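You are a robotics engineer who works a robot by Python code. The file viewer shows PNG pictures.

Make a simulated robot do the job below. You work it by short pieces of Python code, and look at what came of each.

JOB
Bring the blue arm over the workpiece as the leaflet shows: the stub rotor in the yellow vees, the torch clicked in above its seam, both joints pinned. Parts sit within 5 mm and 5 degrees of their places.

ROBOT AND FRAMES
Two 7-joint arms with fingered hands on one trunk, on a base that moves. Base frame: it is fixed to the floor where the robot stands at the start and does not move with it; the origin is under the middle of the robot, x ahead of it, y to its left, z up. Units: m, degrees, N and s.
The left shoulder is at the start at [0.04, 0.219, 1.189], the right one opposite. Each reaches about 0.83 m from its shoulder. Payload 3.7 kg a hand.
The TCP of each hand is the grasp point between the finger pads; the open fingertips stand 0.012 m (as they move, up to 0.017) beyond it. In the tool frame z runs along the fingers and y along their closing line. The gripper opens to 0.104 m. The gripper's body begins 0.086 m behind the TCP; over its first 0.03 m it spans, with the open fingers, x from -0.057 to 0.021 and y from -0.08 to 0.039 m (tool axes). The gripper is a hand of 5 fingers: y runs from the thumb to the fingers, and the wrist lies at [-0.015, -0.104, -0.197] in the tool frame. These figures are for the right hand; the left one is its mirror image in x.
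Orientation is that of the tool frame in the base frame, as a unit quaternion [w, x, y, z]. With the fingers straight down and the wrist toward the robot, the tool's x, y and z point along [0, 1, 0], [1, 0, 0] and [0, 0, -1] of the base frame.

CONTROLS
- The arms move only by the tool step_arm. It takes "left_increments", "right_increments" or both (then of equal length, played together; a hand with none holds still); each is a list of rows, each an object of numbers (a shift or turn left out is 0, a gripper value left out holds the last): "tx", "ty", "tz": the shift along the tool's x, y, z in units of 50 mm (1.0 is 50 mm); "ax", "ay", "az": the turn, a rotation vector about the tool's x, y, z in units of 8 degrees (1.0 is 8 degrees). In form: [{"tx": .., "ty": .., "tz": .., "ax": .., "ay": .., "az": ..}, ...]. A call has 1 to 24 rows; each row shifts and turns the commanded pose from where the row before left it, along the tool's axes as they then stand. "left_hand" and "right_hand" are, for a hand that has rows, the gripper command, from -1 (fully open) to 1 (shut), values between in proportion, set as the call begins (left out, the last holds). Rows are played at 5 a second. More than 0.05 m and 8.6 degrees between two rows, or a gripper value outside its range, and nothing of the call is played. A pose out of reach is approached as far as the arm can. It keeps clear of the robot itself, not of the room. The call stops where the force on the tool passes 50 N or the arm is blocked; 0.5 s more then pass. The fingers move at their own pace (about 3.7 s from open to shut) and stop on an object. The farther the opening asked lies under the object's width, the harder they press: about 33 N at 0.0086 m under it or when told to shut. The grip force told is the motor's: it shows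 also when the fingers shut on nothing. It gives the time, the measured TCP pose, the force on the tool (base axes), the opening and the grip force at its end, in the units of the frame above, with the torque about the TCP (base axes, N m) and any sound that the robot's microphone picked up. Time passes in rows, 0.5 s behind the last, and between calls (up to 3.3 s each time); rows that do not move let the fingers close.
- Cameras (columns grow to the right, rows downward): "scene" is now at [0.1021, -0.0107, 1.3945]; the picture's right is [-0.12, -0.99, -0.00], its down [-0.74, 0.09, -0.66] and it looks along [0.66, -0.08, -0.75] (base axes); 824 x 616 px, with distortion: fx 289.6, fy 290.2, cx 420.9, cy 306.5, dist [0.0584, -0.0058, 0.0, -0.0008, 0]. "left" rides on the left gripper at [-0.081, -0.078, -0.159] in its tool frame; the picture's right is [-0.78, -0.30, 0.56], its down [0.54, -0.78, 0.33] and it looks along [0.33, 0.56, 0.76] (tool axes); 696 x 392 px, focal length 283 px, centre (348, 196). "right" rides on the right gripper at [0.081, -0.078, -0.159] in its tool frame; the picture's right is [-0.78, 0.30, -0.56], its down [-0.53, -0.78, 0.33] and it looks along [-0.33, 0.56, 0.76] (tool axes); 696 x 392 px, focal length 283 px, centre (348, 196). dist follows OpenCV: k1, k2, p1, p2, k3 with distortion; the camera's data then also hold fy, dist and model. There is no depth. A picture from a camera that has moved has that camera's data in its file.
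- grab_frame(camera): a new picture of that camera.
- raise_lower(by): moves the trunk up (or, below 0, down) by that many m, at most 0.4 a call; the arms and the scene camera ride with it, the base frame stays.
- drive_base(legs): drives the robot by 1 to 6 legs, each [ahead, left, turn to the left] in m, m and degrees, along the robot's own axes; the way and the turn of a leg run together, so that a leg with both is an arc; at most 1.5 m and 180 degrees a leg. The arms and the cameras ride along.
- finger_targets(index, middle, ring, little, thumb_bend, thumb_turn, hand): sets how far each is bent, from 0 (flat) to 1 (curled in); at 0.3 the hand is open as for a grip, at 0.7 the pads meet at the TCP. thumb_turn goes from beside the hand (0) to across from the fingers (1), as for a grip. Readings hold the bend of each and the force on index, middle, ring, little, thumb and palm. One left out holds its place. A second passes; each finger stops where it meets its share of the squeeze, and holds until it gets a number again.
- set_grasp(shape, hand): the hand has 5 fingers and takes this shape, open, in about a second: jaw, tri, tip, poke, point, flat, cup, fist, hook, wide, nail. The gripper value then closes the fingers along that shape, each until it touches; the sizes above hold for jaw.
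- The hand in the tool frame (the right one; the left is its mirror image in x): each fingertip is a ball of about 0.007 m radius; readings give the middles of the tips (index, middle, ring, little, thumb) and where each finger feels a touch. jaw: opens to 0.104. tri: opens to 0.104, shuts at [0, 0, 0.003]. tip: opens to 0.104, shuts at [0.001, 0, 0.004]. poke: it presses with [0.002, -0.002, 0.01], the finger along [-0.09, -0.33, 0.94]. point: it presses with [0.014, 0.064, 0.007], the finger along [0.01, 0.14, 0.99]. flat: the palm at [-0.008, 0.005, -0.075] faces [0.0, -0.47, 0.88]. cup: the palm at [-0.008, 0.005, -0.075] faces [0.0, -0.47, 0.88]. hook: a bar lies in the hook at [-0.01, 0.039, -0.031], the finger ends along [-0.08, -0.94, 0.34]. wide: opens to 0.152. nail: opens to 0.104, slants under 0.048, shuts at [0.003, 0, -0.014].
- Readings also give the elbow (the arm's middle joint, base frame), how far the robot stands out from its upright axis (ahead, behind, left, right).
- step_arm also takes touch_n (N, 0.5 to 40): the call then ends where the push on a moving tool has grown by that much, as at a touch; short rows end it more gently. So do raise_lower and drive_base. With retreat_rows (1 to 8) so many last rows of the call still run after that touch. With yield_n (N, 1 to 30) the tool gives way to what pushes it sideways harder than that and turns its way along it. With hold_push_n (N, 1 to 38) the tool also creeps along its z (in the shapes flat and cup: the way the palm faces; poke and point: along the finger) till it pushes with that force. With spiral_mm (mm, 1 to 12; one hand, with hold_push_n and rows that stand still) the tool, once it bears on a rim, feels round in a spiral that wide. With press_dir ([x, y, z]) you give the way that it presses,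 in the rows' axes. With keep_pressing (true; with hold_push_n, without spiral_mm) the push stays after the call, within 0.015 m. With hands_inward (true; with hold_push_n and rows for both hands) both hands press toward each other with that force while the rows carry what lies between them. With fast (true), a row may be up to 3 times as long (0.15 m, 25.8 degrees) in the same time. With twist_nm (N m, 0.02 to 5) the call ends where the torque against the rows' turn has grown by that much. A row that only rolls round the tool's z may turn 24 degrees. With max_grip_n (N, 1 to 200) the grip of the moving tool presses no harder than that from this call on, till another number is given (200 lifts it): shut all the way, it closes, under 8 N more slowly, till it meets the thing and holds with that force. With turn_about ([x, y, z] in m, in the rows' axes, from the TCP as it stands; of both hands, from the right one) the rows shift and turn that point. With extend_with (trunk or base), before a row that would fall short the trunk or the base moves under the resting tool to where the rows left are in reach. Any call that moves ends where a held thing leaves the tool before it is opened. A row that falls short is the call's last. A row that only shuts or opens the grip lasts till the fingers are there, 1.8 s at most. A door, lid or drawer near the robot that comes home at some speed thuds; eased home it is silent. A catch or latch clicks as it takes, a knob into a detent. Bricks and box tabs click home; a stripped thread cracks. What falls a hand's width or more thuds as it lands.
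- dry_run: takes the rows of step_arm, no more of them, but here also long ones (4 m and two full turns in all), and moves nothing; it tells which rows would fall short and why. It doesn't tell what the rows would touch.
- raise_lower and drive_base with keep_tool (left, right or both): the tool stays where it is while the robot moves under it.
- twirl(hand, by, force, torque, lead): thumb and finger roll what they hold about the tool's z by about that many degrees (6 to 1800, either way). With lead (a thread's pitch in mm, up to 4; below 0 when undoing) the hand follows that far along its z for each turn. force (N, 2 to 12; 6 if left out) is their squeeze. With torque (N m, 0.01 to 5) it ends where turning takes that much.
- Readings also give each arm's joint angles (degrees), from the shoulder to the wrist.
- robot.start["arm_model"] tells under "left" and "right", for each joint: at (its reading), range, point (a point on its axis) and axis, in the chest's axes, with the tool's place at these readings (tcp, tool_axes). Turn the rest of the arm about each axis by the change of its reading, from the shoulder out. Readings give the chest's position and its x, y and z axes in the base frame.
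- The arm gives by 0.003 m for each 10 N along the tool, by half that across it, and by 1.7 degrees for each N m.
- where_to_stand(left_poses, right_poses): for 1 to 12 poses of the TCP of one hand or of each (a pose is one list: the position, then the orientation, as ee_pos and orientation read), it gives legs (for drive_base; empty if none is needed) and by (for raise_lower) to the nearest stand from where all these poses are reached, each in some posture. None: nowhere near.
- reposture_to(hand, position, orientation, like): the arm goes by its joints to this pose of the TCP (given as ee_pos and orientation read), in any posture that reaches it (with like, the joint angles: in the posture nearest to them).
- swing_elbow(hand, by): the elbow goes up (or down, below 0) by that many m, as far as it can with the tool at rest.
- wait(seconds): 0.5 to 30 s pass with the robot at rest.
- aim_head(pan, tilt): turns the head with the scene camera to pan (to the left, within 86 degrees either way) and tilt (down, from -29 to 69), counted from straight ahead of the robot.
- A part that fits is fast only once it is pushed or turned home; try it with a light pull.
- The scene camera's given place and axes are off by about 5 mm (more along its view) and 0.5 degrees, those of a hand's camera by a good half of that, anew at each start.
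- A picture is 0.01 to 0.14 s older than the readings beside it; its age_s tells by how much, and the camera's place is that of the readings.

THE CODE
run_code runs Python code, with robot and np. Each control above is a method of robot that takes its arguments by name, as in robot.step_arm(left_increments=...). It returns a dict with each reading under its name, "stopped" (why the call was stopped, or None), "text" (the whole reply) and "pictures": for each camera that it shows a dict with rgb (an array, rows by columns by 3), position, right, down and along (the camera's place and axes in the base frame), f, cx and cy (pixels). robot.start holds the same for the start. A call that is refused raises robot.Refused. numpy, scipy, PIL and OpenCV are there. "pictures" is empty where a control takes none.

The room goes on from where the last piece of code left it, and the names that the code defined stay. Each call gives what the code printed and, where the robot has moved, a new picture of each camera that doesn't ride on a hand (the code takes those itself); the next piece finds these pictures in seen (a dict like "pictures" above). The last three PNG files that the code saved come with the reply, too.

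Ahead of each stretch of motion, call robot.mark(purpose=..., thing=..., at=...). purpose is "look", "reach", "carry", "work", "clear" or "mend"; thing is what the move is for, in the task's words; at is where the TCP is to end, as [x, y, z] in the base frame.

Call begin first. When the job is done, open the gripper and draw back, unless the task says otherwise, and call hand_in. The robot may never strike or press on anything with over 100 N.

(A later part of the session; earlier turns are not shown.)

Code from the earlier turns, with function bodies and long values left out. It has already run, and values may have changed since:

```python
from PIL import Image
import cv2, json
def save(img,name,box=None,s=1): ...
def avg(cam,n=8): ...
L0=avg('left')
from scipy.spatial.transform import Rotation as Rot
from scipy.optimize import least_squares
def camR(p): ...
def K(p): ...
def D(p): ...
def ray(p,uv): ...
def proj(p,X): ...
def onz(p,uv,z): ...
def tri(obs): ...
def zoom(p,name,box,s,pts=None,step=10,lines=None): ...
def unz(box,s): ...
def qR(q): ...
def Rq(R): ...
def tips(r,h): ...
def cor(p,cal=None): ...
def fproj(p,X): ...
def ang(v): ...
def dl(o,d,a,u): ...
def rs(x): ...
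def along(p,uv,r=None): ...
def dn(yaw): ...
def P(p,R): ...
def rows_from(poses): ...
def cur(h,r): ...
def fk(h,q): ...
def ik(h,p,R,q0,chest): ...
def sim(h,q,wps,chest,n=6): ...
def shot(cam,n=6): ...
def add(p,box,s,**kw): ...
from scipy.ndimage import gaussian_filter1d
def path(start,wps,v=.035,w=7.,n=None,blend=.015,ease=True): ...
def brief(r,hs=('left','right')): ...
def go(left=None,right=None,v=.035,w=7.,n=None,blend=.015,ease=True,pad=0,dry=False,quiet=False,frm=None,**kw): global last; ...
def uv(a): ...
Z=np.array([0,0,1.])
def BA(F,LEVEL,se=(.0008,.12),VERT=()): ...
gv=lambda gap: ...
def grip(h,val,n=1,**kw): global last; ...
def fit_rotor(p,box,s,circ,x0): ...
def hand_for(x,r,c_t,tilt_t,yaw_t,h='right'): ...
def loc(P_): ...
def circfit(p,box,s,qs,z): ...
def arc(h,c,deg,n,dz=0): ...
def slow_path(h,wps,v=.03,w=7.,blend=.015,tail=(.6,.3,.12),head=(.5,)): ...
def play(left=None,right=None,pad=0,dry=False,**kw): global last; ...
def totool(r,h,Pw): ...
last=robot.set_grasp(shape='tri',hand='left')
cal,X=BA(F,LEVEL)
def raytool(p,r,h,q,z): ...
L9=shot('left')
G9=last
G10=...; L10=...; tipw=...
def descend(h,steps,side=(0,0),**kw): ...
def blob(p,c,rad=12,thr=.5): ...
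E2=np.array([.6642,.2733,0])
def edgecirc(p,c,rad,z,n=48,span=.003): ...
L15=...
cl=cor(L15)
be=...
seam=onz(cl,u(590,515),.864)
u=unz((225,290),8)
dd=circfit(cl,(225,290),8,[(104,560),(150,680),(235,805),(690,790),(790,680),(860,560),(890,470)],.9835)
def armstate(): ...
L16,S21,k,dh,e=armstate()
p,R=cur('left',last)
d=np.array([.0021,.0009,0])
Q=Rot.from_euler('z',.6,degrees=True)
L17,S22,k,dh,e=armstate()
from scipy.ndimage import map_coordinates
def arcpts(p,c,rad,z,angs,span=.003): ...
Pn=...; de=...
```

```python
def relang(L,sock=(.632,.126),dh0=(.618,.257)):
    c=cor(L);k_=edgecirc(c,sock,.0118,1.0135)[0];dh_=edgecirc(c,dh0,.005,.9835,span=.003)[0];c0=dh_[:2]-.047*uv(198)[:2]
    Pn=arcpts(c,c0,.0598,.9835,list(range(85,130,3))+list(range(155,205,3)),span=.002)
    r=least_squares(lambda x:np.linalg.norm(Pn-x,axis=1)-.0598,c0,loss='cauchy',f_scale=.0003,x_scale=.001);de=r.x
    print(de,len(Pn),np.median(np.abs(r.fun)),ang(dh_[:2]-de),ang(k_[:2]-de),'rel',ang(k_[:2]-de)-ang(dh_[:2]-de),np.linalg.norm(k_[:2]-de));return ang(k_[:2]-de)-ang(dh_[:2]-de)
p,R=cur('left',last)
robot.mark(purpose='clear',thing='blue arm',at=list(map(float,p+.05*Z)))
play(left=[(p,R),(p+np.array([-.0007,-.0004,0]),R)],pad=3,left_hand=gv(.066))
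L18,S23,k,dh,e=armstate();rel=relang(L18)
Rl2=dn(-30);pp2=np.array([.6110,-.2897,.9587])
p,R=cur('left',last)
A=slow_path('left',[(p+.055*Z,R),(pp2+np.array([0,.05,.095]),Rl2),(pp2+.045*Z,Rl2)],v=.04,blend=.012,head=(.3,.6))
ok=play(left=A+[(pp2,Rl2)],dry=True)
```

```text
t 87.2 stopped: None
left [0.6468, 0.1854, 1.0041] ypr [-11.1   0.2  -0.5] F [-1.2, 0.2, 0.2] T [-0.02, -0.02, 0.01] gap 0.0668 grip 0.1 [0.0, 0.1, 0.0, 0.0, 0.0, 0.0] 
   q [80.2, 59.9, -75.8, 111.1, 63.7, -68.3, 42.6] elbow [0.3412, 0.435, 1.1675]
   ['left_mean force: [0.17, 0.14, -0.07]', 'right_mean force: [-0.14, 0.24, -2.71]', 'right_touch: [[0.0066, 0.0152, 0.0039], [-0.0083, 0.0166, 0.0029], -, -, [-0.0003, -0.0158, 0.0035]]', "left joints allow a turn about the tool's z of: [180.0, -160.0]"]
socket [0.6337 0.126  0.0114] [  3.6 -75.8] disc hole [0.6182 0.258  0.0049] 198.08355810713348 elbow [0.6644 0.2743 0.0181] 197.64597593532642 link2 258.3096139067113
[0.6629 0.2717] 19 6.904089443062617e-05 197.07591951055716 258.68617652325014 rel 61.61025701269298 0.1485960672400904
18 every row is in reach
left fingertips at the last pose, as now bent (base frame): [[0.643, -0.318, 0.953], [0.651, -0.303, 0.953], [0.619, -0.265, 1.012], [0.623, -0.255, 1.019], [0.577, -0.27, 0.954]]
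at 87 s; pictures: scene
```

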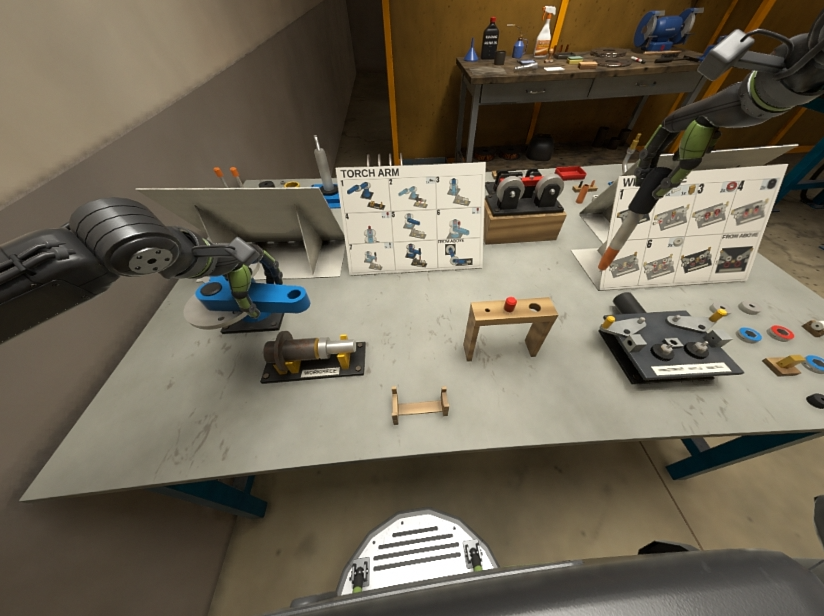

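```python
robot.mark(purpose='reach',thing='pin',at=list(map(float,pp2)))
p,R=cur('left',last)
play(left=slow_path('left',[(p+.035*Z,R)],v=.02,head=(.5,),tail=(.8,))[:-1]+path((p+.035*Z,R),[(p+np.array([0,-.01,.055]),R),(pp2+np.array([0,.05,.095]),Rl2),(pp2+.045*Z,Rl2)],v=.04,blend=.012),pad=1)
L19=shot('left');c=cor(L19)
t=edgecirc(c,pp2,.0082,.9672,span=.0018);print(t)
zoom(c,'a.png',(300,190,500,350),6,step=20,pts=[X['pin2'],np.r_[t[0][:2],.9672]])
S24=shot('scene')
```

```text
t 91.2 stopped: None
left [0.6118, -0.289, 1.0013] ypr [-30.   -0.3   0.4] F [0.8, 0.1, -0.3] T [-0.02, -0.01, -0.02] gap 0.0668 grip 0.1 [0.0, 0.1, 0.1, 0.0, 0.1, 0.0] 
   q [92.6, -15.4, -90.5, 67.8, 61.3, -68.9, 59.2] elbow [0.4698, 0.0688, 1.2015]
   ['right_touch: [[0.0064, 0.0154, 0.0039], [-0.0077, 0.0175, 0.0029], -, -, [-0.0009, -0.0169, 0.003]]', "left joints allow a turn about the tool's z of: [70.0, -20.0]"]
(array([ 0.612 , -0.2902,  0.0082]), np.float64(0.41287336216399345))
at 91 s; pictures: scene, a.png
```

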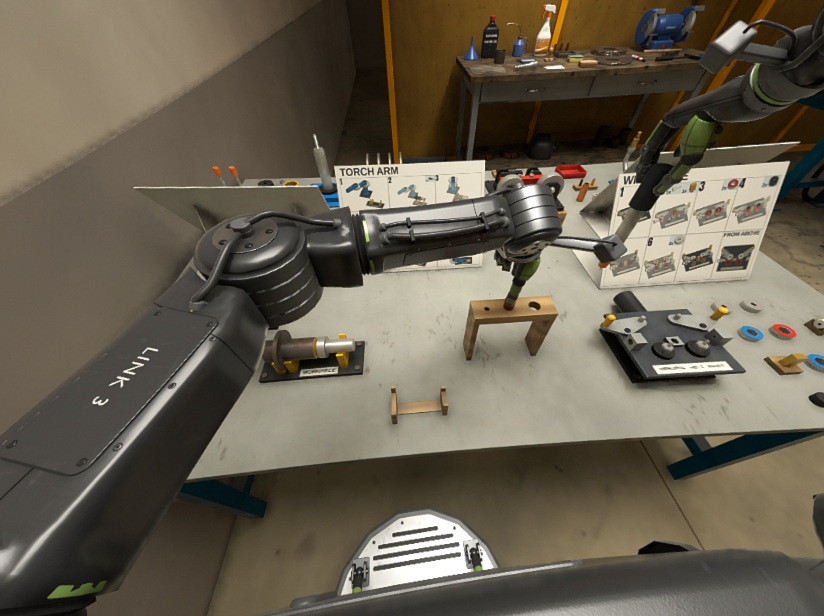

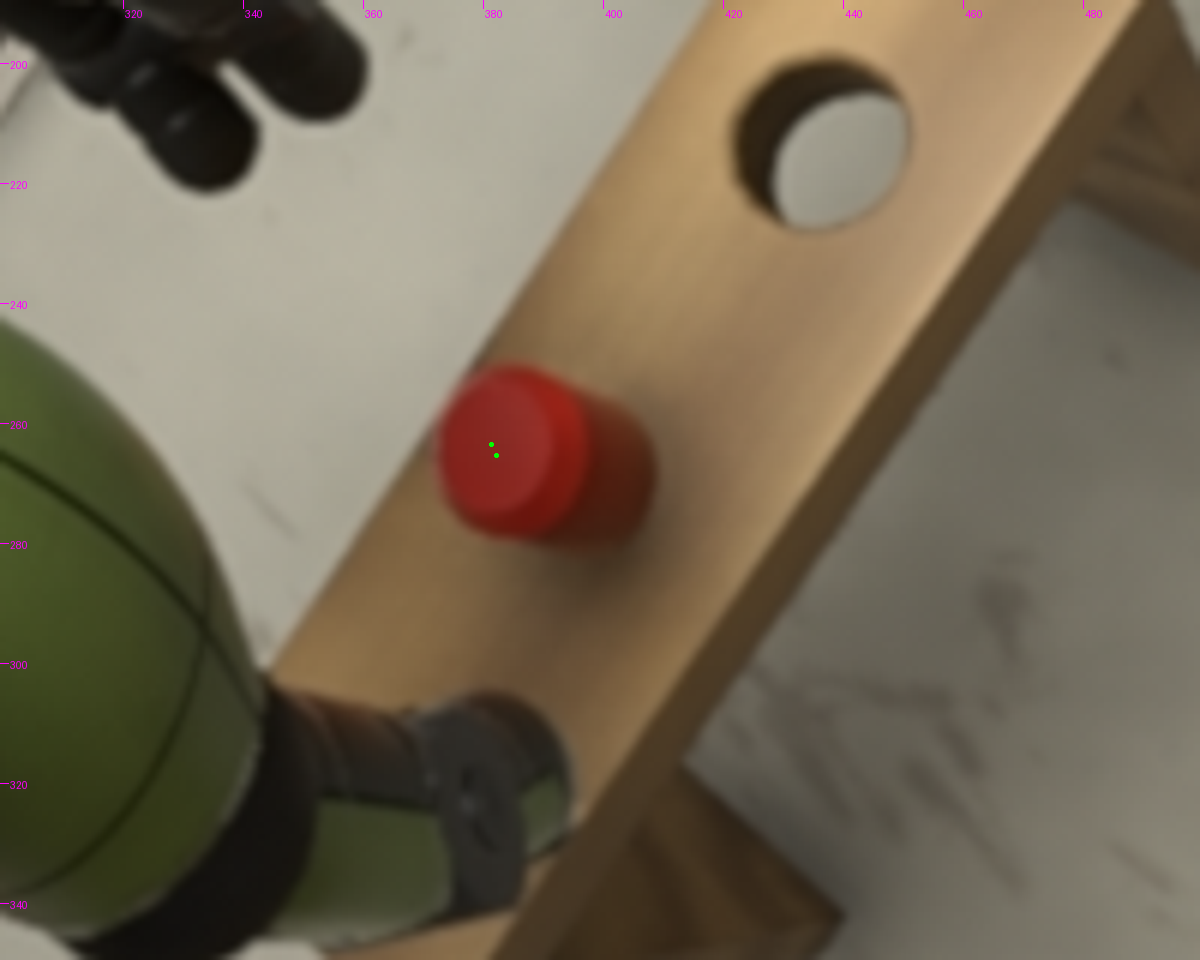

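```python
t=onz(c,unz((300,190),6)(497,442),.9672);print(t)
pp2=np.r_[t[:2],.9592]-Rl2.apply([0,.0005,0])
play(left=slow_path('left',[(pp2+.022*Z,Rl2),(pp2,Rl2)],v=.012,blend=.004),left_hand=gv(.034))
L20=shot('left');c=cor(L20);t2=edgecirc(c,t,.0082,.9672,span=.0015)[0];print(totool(last,'left',np.r_[t2[:2],.9672]),totool(last,'left',t))
zoom(c,'a.png',(290,170,450,330),7,step=10,pts=[t])
```

```text
[ 0.6116 -0.2908  0.9672]
t 93.0 stopped: None
left [0.6122, -0.293, 0.9597] ypr [-29.8  -0.1   0.1] F [-0.1, 0.0, -0.8] T [0.03, 0.03, -0.02] gap 0.0346 grip 0.1 [0.1, 0.1, 0.0, 0.0, 0.0, 0.0] 
   q [88.0, -15.7, -93.3, 67.2, 57.2, -65.8, 61.1] elbow [0.4693, 0.0648, 1.1759]
   ['right_touch: [[0.0078, 0.0136, 0.0037], [-0.0088, 0.0171, 0.0034], -, -, [-0.0019, -0.0159, 0.0034]]', "left joints allow a turn about the tool's z of: [70.0, -20.0]"]
[ 0.0025 -0.0027 -0.0075] [ 0.0016 -0.0016 -0.0075]
at 93 s; pictures: scene, a.png
```

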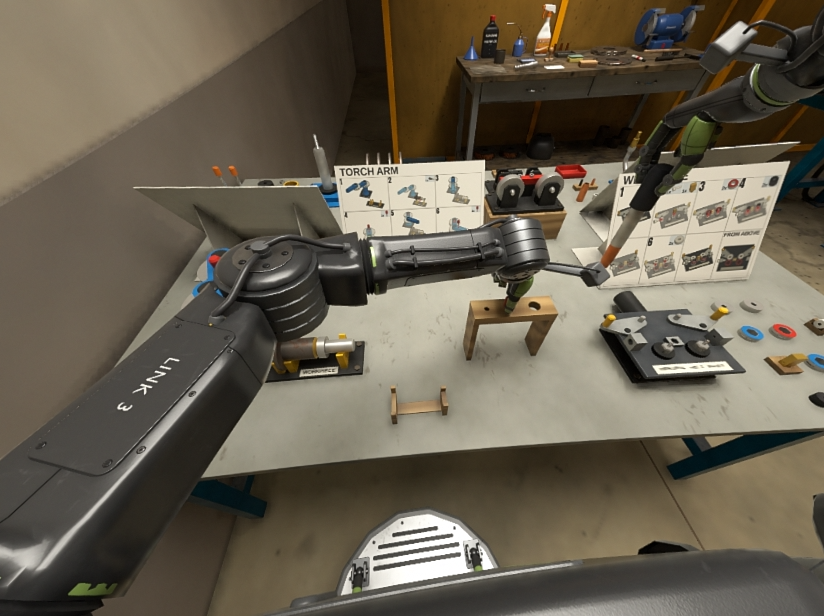

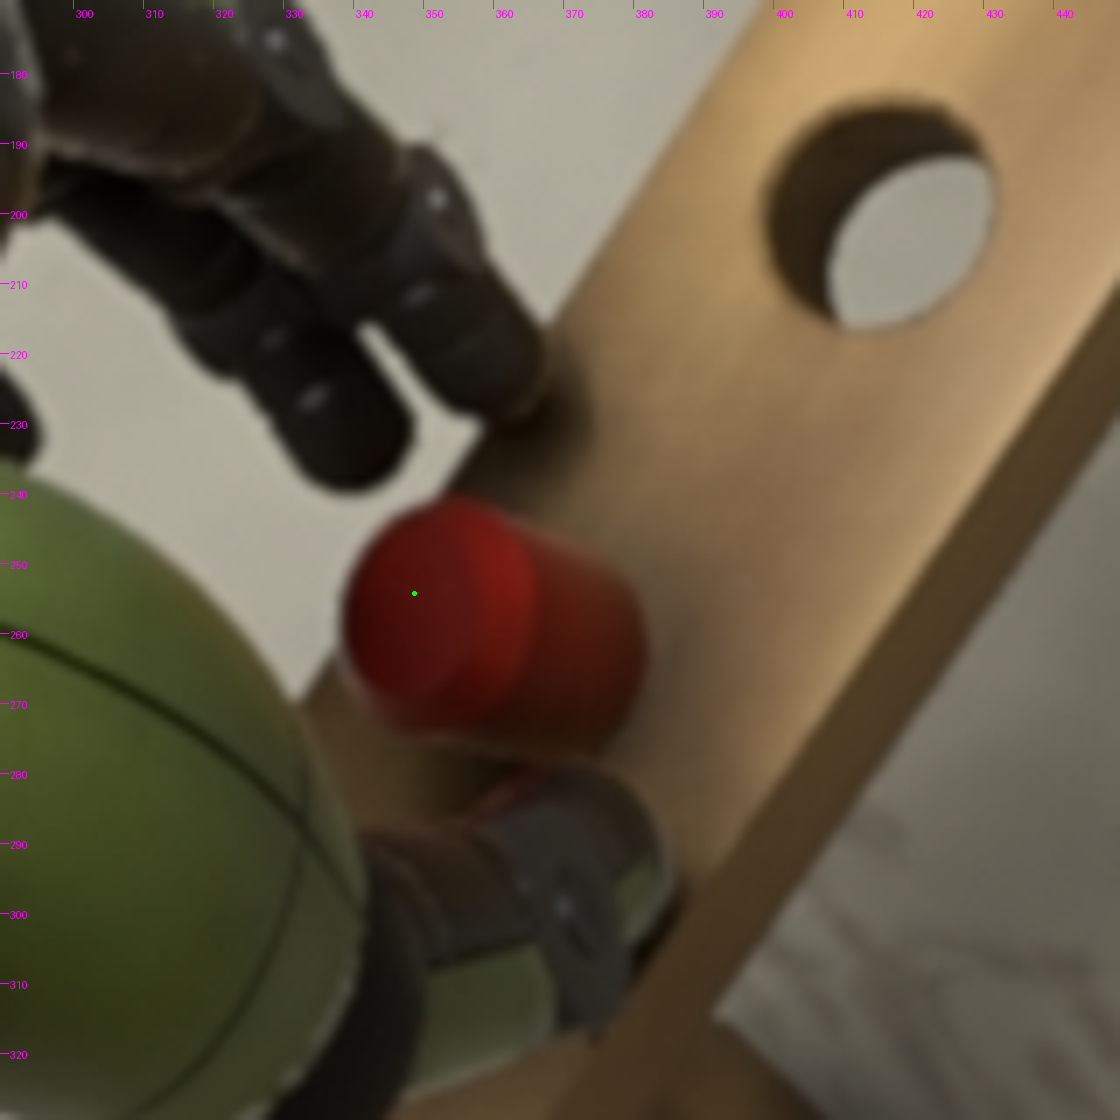

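```python
p,R=cur('left',last)
play(left=[(p,R),(p+R.apply([.0013,-.0008,0]),R)],pad=4,left_hand=1.,max_grip_n=14);print(last['left_fingertips'])
ff=last['left_finger forces'];Gp2=last
L21=shot('left');zoom(cor(L21),'c.png',(290,170,450,330),7,step=10)
if min(ff[0],ff[1])>2 and ff[4]>5:
    p,R=cur('left',last)
    H2=np.array([.6641,.2733,1.0135])+.047*uv(258.3)
    robot.mark(purpose='carry',thing='pin',at=list(map(float,H2+.019*Z)))
    play(left=slow_path('left',[(p+.062*Z,R)],v=.012,head=(.3,.6),tail=(.6,.3)))
    L22=shot('left');G22=last;zoom(cor(L22),'a.png',(320,210,450,320),9,step=10)
    S25=shot('scene');zoom(cor(S25),'b.png',(480,250,560,330),12,step=10)
```

```text
t 94.5 stopped: None
left [0.6119, -0.2926, 0.9599] ypr [-29.8  -0.1   0.1] F [0.6, 0.1, 0.7] T [0.0, -0.01, -0.01] gap 0.0176 grip 6.0 [1.2, 0.9, 0.0, 0.0, 2.3, 0.0] 
   q [88.0, -15.6, -93.3, 67.4, 57.2, -65.9, 61.1] elbow [0.4698, 0.0672, 1.1753]
   ['left_mean force: [-0.08, 0.18, 0.01]', 'left_touch: [[-0.005, 0.0077, 0.0036], [0.0062, 0.0099, 0.0028], -, -, [0.0009, -0.011, 0.0032]]', 'right_mean force: [0.02, -0.21, -2.89]', 'right_touch: [[0.0067, 0.0139, 0.0034], [-0.009, 0.0166, 0.003], -, -, [-0.002, -0.0161, 0.0032]]', "left joints allow a turn about the tool's z of: [70.0, -20.0]"]
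[[-0.0094, 0.0107, 0.0044], [0.0091, 0.0151, 0.0037], [0.0245, -0.0074, -0.0556], [0.0357, -0.0079, -0.0619], [-0.0001, -0.018, 0.0031]]
at 94 s; pictures: scene, c.png
```

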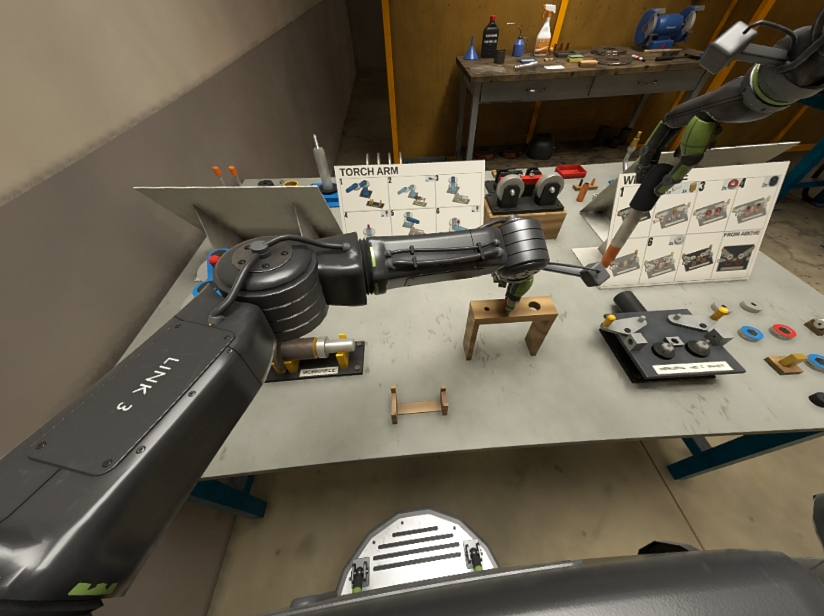

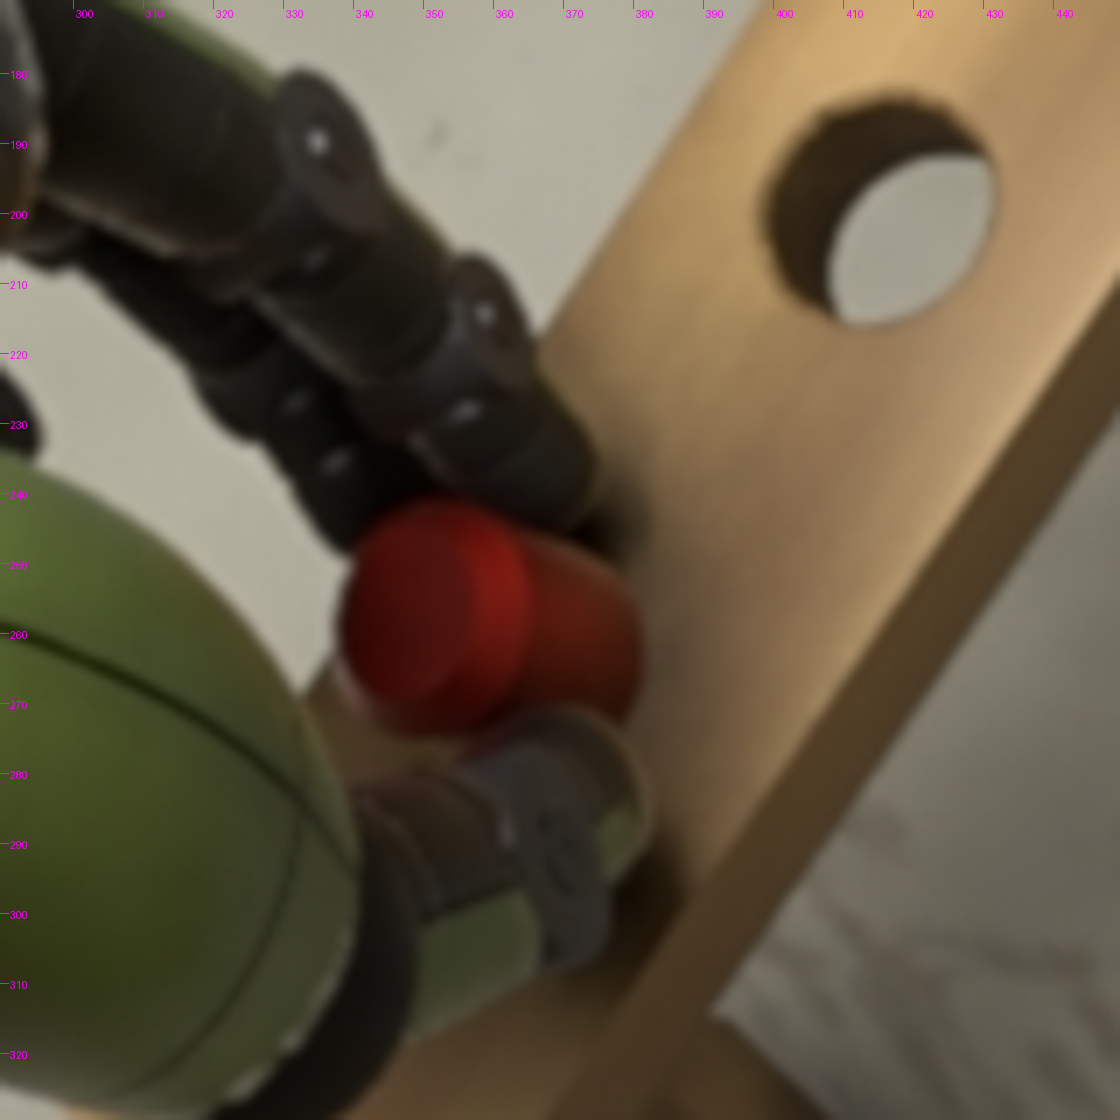

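```python
p,R=cur('left',last)
H2=np.array([.6641,.2733,1.0135])+.047*uv(258.3)
robot.mark(purpose='carry',thing='pin',at=list(map(float,H2+.019*Z)))
play(left=[(p,R)]*3+slow_path('left',[(p+.062*Z,R)],v=.012,head=(.3,.6),tail=(.6,.3)));print(last['left_fingertips'])
L22=shot('left');G22=last;zoom(cor(L22),'a.png',(320,210,450,320),9,step=10)
S25=shot('scene');zoom(cor(S25),'b.png',(480,250,560,330),12,step=10)
```

```text
t 97.0 stopped: None
left [0.6129, -0.2913, 1.0205] ypr [-29.8  -0.1   0.1] F [-0.5, 0.6, -0.2] T [0.01, -0.03, -0.03] gap 0.015 grip 9.8 [3.8, 3.9, 0.0, 0.0, 7.8, 0.1] 
   q [94.6, -15.4, -88.9, 67.7, 63.1, -70.1, 58.4] elbow [0.47, 0.0675, 1.2116]
   ['left_touch: [[-0.0053, 0.0066, 0.0038], [0.0066, 0.0101, 0.0033], -, -, [0.0003, -0.0107, 0.003]]', 'right_touch: [[0.0079, 0.0134, 0.0045], [-0.0097, 0.0164, 0.0029], -, -, [-0.0008, -0.0161, 0.0029]]', "left joints allow a turn about the tool's z of: [70.0, -20.0]"]
[[-0.0092, 0.0093, 0.0041], [0.0094, 0.0139, 0.0043], [0.0254, -0.0047, -0.0648], [0.0367, -0.0064, -0.0705], [-0.0008, -0.0167, 0.0029]]
at 97 s; pictures: scene, a.png, b.png
```

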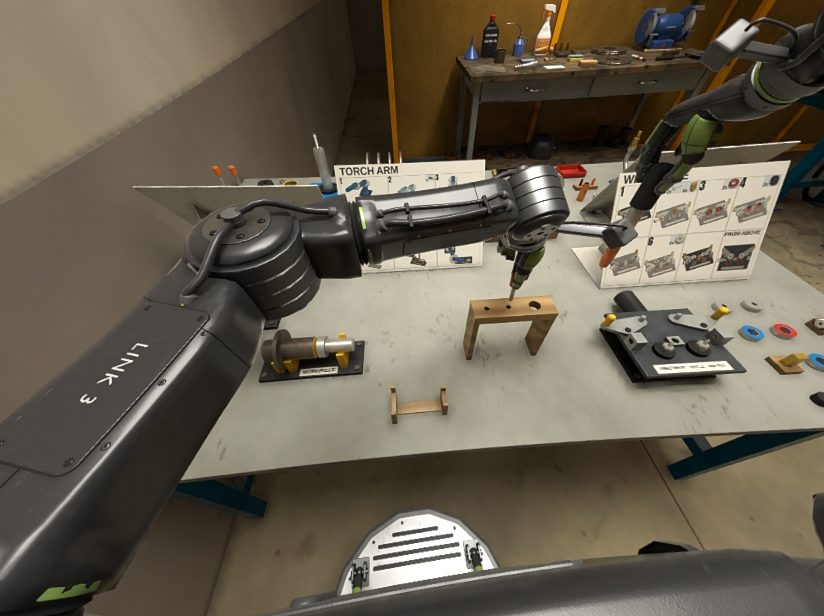

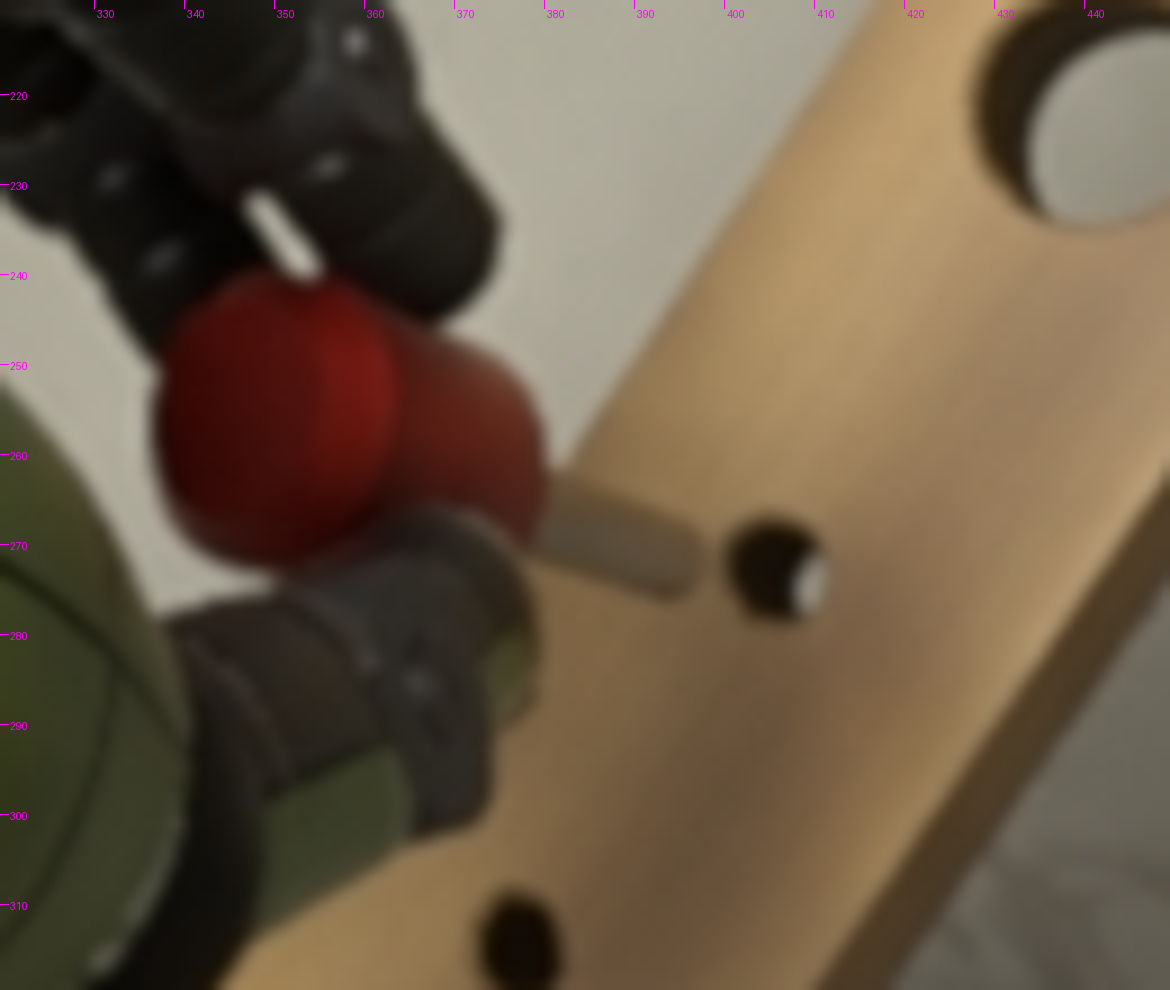

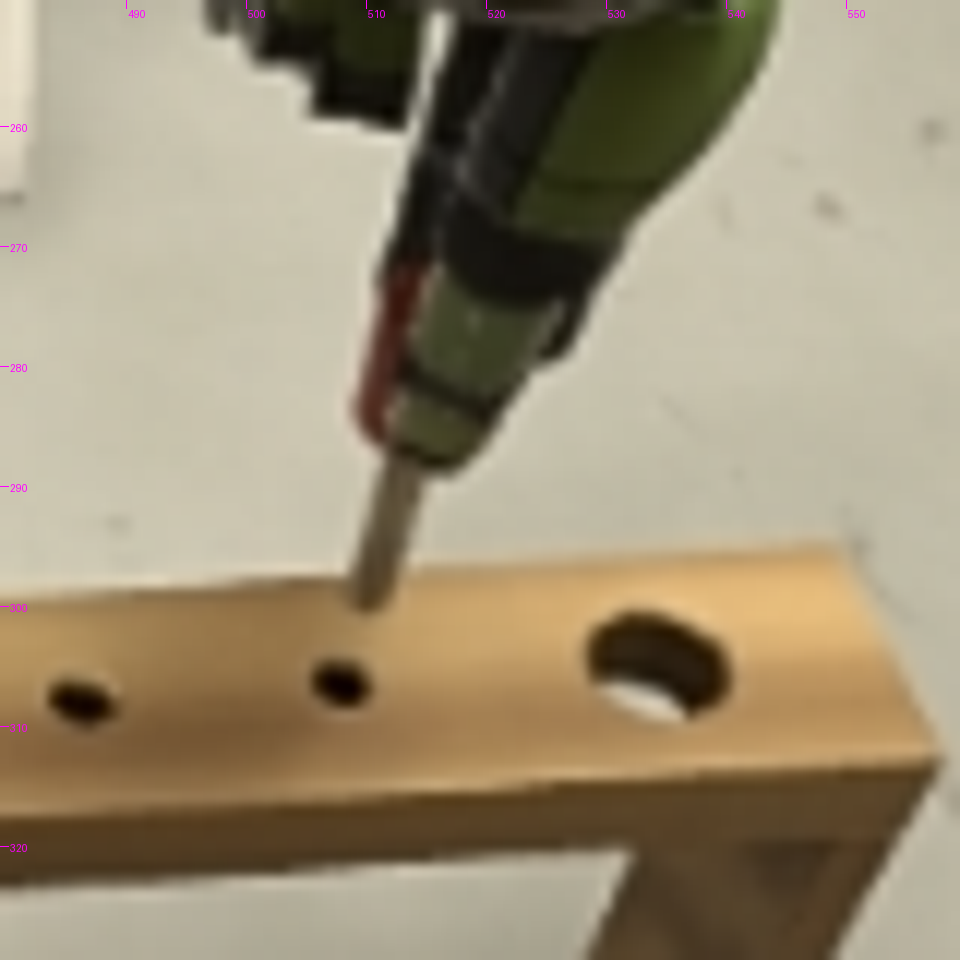

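```python
ul=unz((320,210),9);us=unz((480,250),12);cl=cor(L22);cs=cor(S25)
hole=onz(cl,ul(777,570),.9403);ds=proj(cs,hole)[0]-us(341,684)
tip,e_=tri([(cl,ul(665,560)),(cs,us(370,597)+ds)]);print(totool(G22,'left',tip),e_)
TIP=raytool(L22,G22,'left',ul(665,560),.058);top=raytool(L22,G22,'left',ul(243,415),-.0077);ax=(TIP-top)/np.linalg.norm(TIP-top);print(TIP,top,np.degrees(ax[:2]))
Rc_=Rot.from_rotvec(np.cross(ax,[0,0,1.])*.8)
Rh=dn(-8)*Rc_;print(Rh.apply(ax))
hv=H2+.016*Z-Rh.apply(TIP)
p,R=cur('left',last)
A=slow_path('left',[(p+np.array([.005,.07,.055]),R),(hv+np.array([-.008,-.09,.035]),Rh),(hv+.02*Z,Rh),(hv,Rh)],v=.04,blend=.012,head=(.3,.7),tail=(.7,.45,.25,.1))
if play(left=A+[(hv-.055*Z,Rh)],dry=True):
    play(left=A,pad=1);print(hv)
    L23=shot('left');G23=last
    zoom(cor(L23),'a.png',(320,210,450,320),9,step=10,pts=[H2,tipw(last)])
    zoom(cor(L23),'c.png',(230,130,630,392),3,step=20)
    S26=shot('scene');zoom(cor(S26),'b.png',(190,235,280,325),11,step=10,pts=[H2,tipw(last)])
```

```text
[ 0.001  -0.0053  0.0554] [array([0.7, 0.1]), array([-0.2, -0.2])]
[ 0.0025 -0.0042  0.058 ] [ 0.003  -0.0023 -0.0077] [-0.4413 -1.6643]
[-0.006  -0.0007 -1.    ]
19 every row is in reach
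left fingertips at the last pose, as now bent (base frame): [[0.664, 0.215, 1.027], [0.671, 0.232, 1.027], [0.653, 0.251, 1.096], [0.653, 0.263, 1.101], [0.64, 0.228, 1.027]]
t 100.9 stopped: None
left [0.6564, 0.2248, 1.0857] ypr [-8.2 -1.  -0.2] F [-1.4, 0.2, 0.3] T [-0.05, 0.05, -0.01] gap 0.0149 grip 9.6 [4.5, 5.0, 0.1, 0.1, 8.5, 0.0] 
   q [98.5, 62.6, -82.9, 105.9, 75.5, -72.0, 37.3] elbow [0.3312, 0.4402, 1.2142]
   ['left_touch: [[-0.0041, 0.0068, 0.0028], [0.0061, 0.0094, 0.0041], -, -, [-0.0001, -0.0116, 0.0036]]', 'right_touch: [[0.0068, 0.0154, 0.004], [-0.0091, 0.0174, 0.0029], -, -, [-0.0011, -0.0159, 0.003]]', "left joints allow a turn about the tool's z of: [120.0, -160.0]"]
[0.657  0.2241 1.0876]
at 101 s; pictures: scene, a.png, c.png, b.png
```

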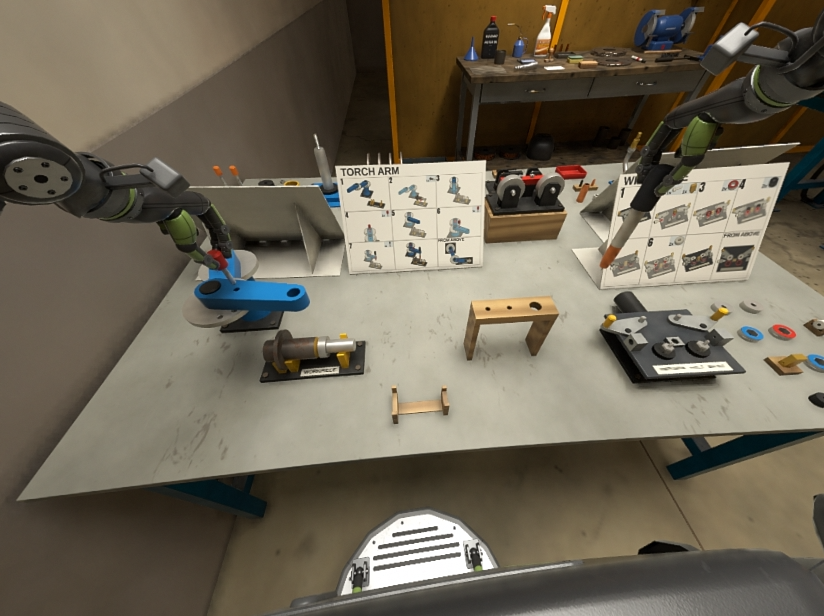

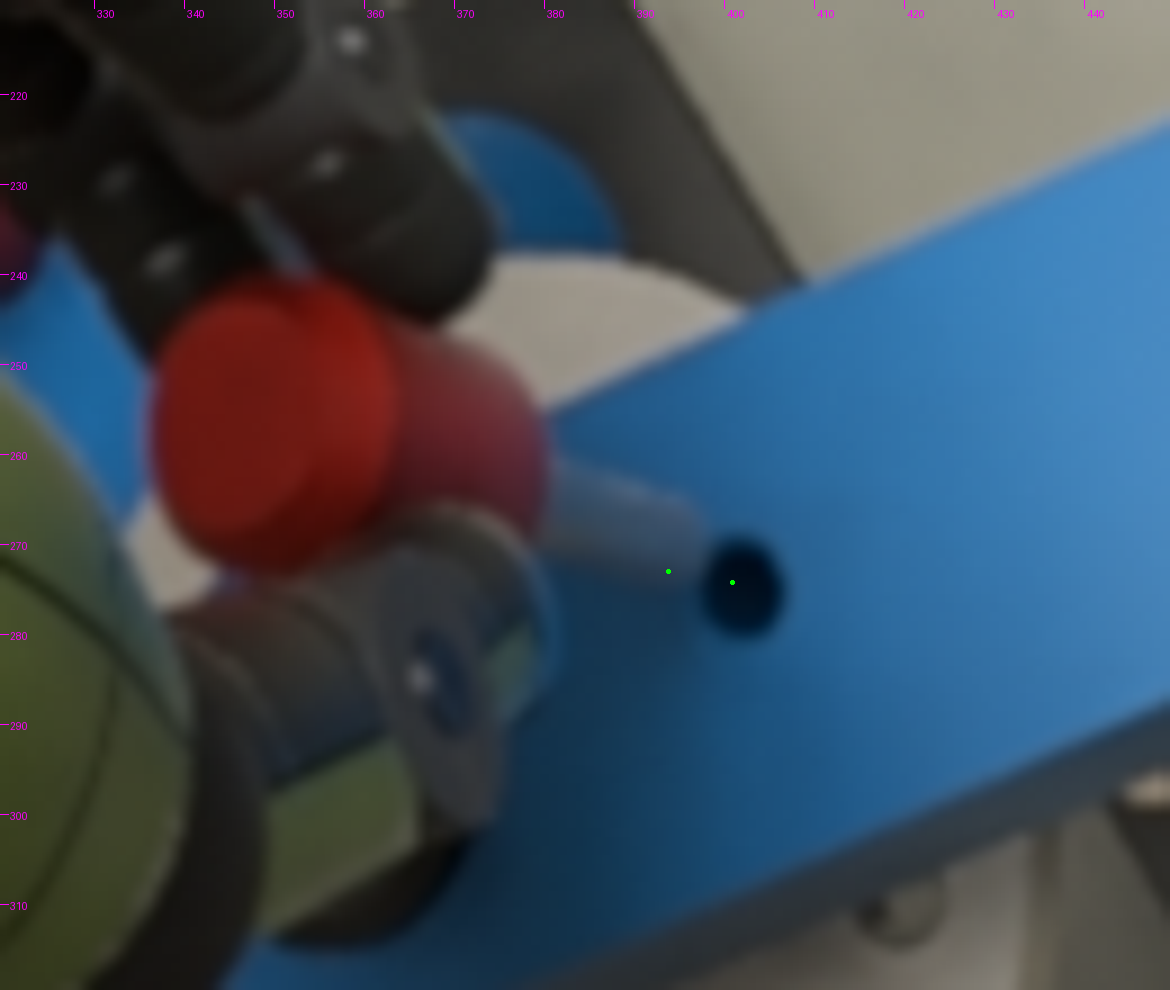

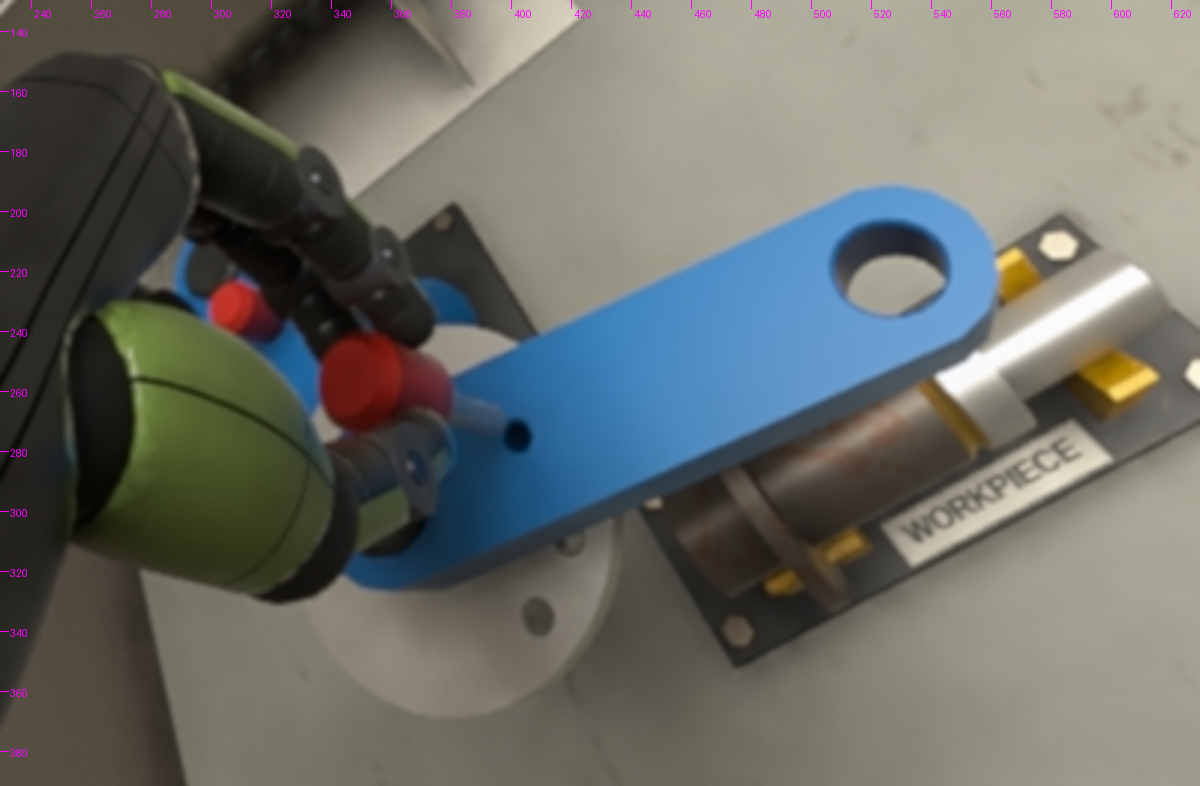

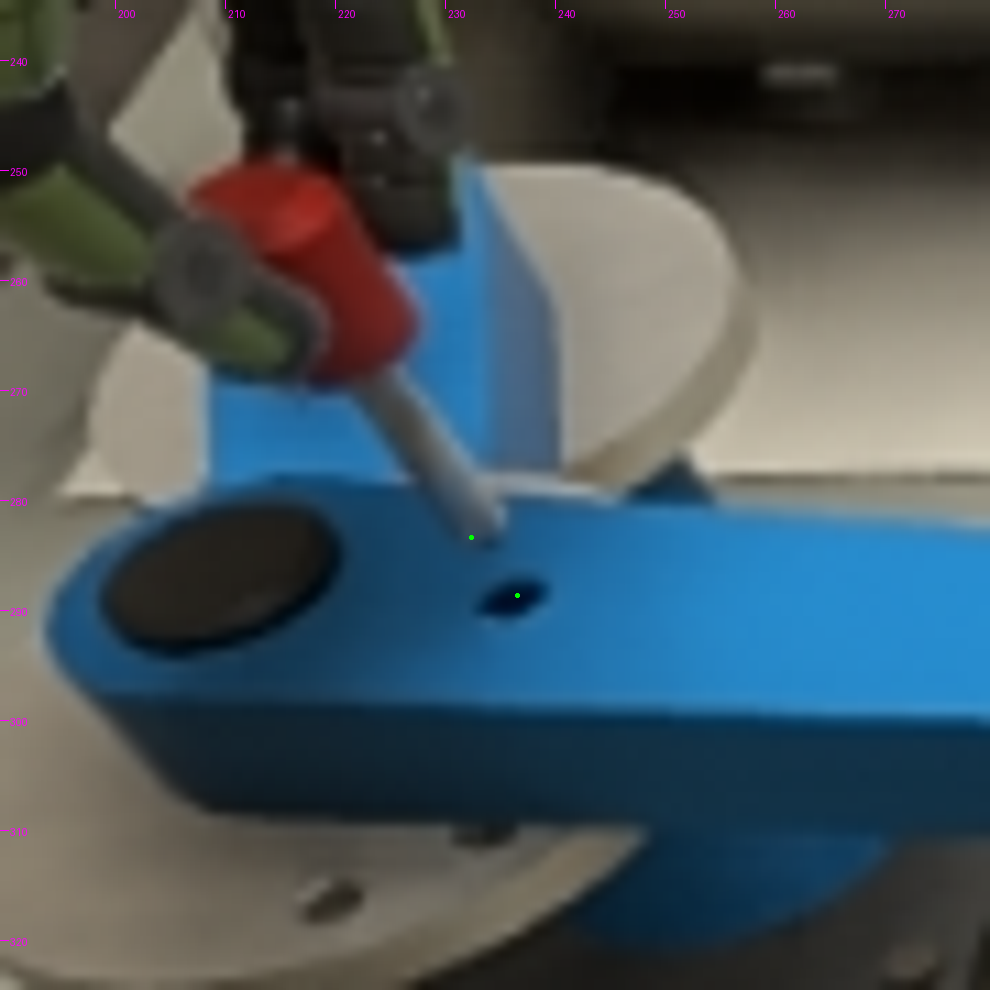

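```python
ul=unz((320,210),9);us=unz((190,235),11);cl=cor(L23);cs=cor(S26)
for L,G in((L0,robot.start),(L9,G9),(L10,G10),(L22,G22),(L23,G23)): print(totool(G,'left',L['position']))
hk=edgecirc(cl,H2,.0046,1.0135,span=.002);print(hk)
hole=onz(cl,ul(744,588),1.0135);print('hole',hole,onz(cs,us(513,598),1.0135))
ds=proj(cs,hole)[0]-us(513,598)
tip,e_=tri([(cl,ul(668,540)),(cs,us(480,527)+ds)]);print(tip,e_,'hole-tip',hole-tip)
zt_=L23['position'][2]+cur('left',last)[1].apply(np.array([.0025,-.004,.058])-[-.081,-.078,-.159])[2]
tip2=onz(cl,ul(668,540),zt_);print(tip2,hole-tip2)
top=onz(cl,ul(238,418),zt_+.066);print('axis',np.degrees((tip2-top)[:2]/.066))
k_=edgecirc(cl,(.633,.126),.0118,1.0135)[0];dh_=edgecirc(cl,(.618,.258),.005,.9835,span=.003)[0];c0=dh_[:2]-.047*uv(198)[:2]
Pn=arcpts(cl,c0,.0598,.9835,list(range(100,225,3))+list(range(300,335,3)),span=.002)
r=least_squares(lambda x:np.linalg.norm(Pn-x[:2],axis=1)-x[2],np.r_[c0,.06],loss='cauchy',f_scale=.0003,x_scale=.001);de=r.x[:2]
print(r.x,np.median(np.abs(r.fun)),ang(dh_[:2]-de),ang(k_[:2]-de),ang(hole[:2]-de),ang(k_[:2]-hole[:2]),loc(np.r_[k_[:2],0]))
im=L23['rgb'][255:290,378:415].astype(float);im=np.clip((im-im.min((0,1)))/(im.max((0,1))-im.min((0,1))),0,1)**.7
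Image.fromarray((im*255).astype(np.uint8)).resize((37*25,35*25),Image.BICUBIC).save('a.png')
```

```text
[-0.0809 -0.0789 -0.1599]
[-0.0804 -0.0786 -0.1591]
[-0.0806 -0.0784 -0.1609]
[-0.0801 -0.0794 -0.1592]
[-0.0803 -0.0783 -0.16  ]
(array([0.6535, 0.2267, 0.0042]), np.float64(0.12443299299126588))
hole [0.6535 0.2266 1.0135] [0.654  0.2279 1.0135]
[0.6563 0.2263 1.0269] [array([ 0. , -0.1]), array([-0.1,  0. ])] hole-tip [-0.0028  0.0002 -0.0134]
[0.6556 0.2258 1.0287] [-0.0021  0.0007 -0.0152]
axis [ 0.4502 -1.7001]
[0.6626 0.2725 0.0598] 0.00010960379584271096 197.625744731667 258.8276221079842 258.79707395521245 258.8416218964822 [  3.5 -75.6]
at 101 s; pictures: a.png
```

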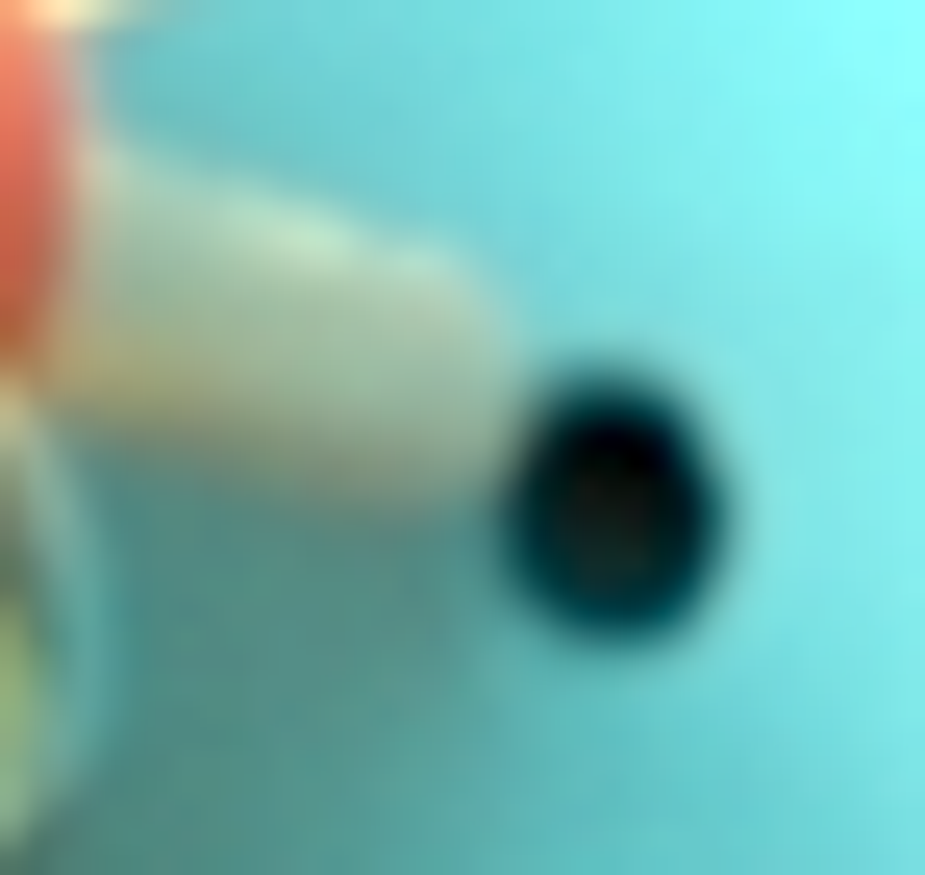

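```python
descend('left',[.002,.003,.003],side=(-.0026,.0004))
L24=shot('left');S27=shot('scene');cl=cor(L24);cs=cor(S27)
zoom(cl,'b.png',(320,210,450,320),9,step=10)
zoom(cs,'c.png',(190,235,280,325),11,step=10)
im=L24['rgb'][255:290,378:415].astype(float);im=np.clip((im-im.min((0,1)))/(im.max((0,1))-im.min((0,1))),0,1)**.7
Image.fromarray((im*255).astype(np.uint8)).resize((37*25,35*25),Image.BICUBIC).save('a.png')
```

```text
t 102.0 stopped: None
left [0.6544, 0.2264, 1.0783] ypr [-8.2 -1.  -0.2] F [0.4, -0.2, 0.5] T [0.0, -0.05, 0.03] gap 0.0141 grip 10.0 [3.8, 4.9, 0.0, 0.0, 7.9, 0.0] 
   q [97.6, 63.3, -83.2, 106.9, 74.7, -71.1, 37.9] elbow [0.3325, 0.4446, 1.2117]
   ['left_touch: [[-0.0049, 0.0058, 0.0024], [0.0073, 0.0099, 0.0033], -, -, [0.0012, -0.011, 0.0037]]', 'right_touch: [[0.0066, 0.0138, 0.0045], [-0.0091, 0.0168, 0.0022], -, -, [-0.002, -0.0167, 0.003]]', "left joints allow a turn about the tool's z of: [130.0, -160.0]"]
at 102 s; pictures: scene, b.png, c.png, a.png
```

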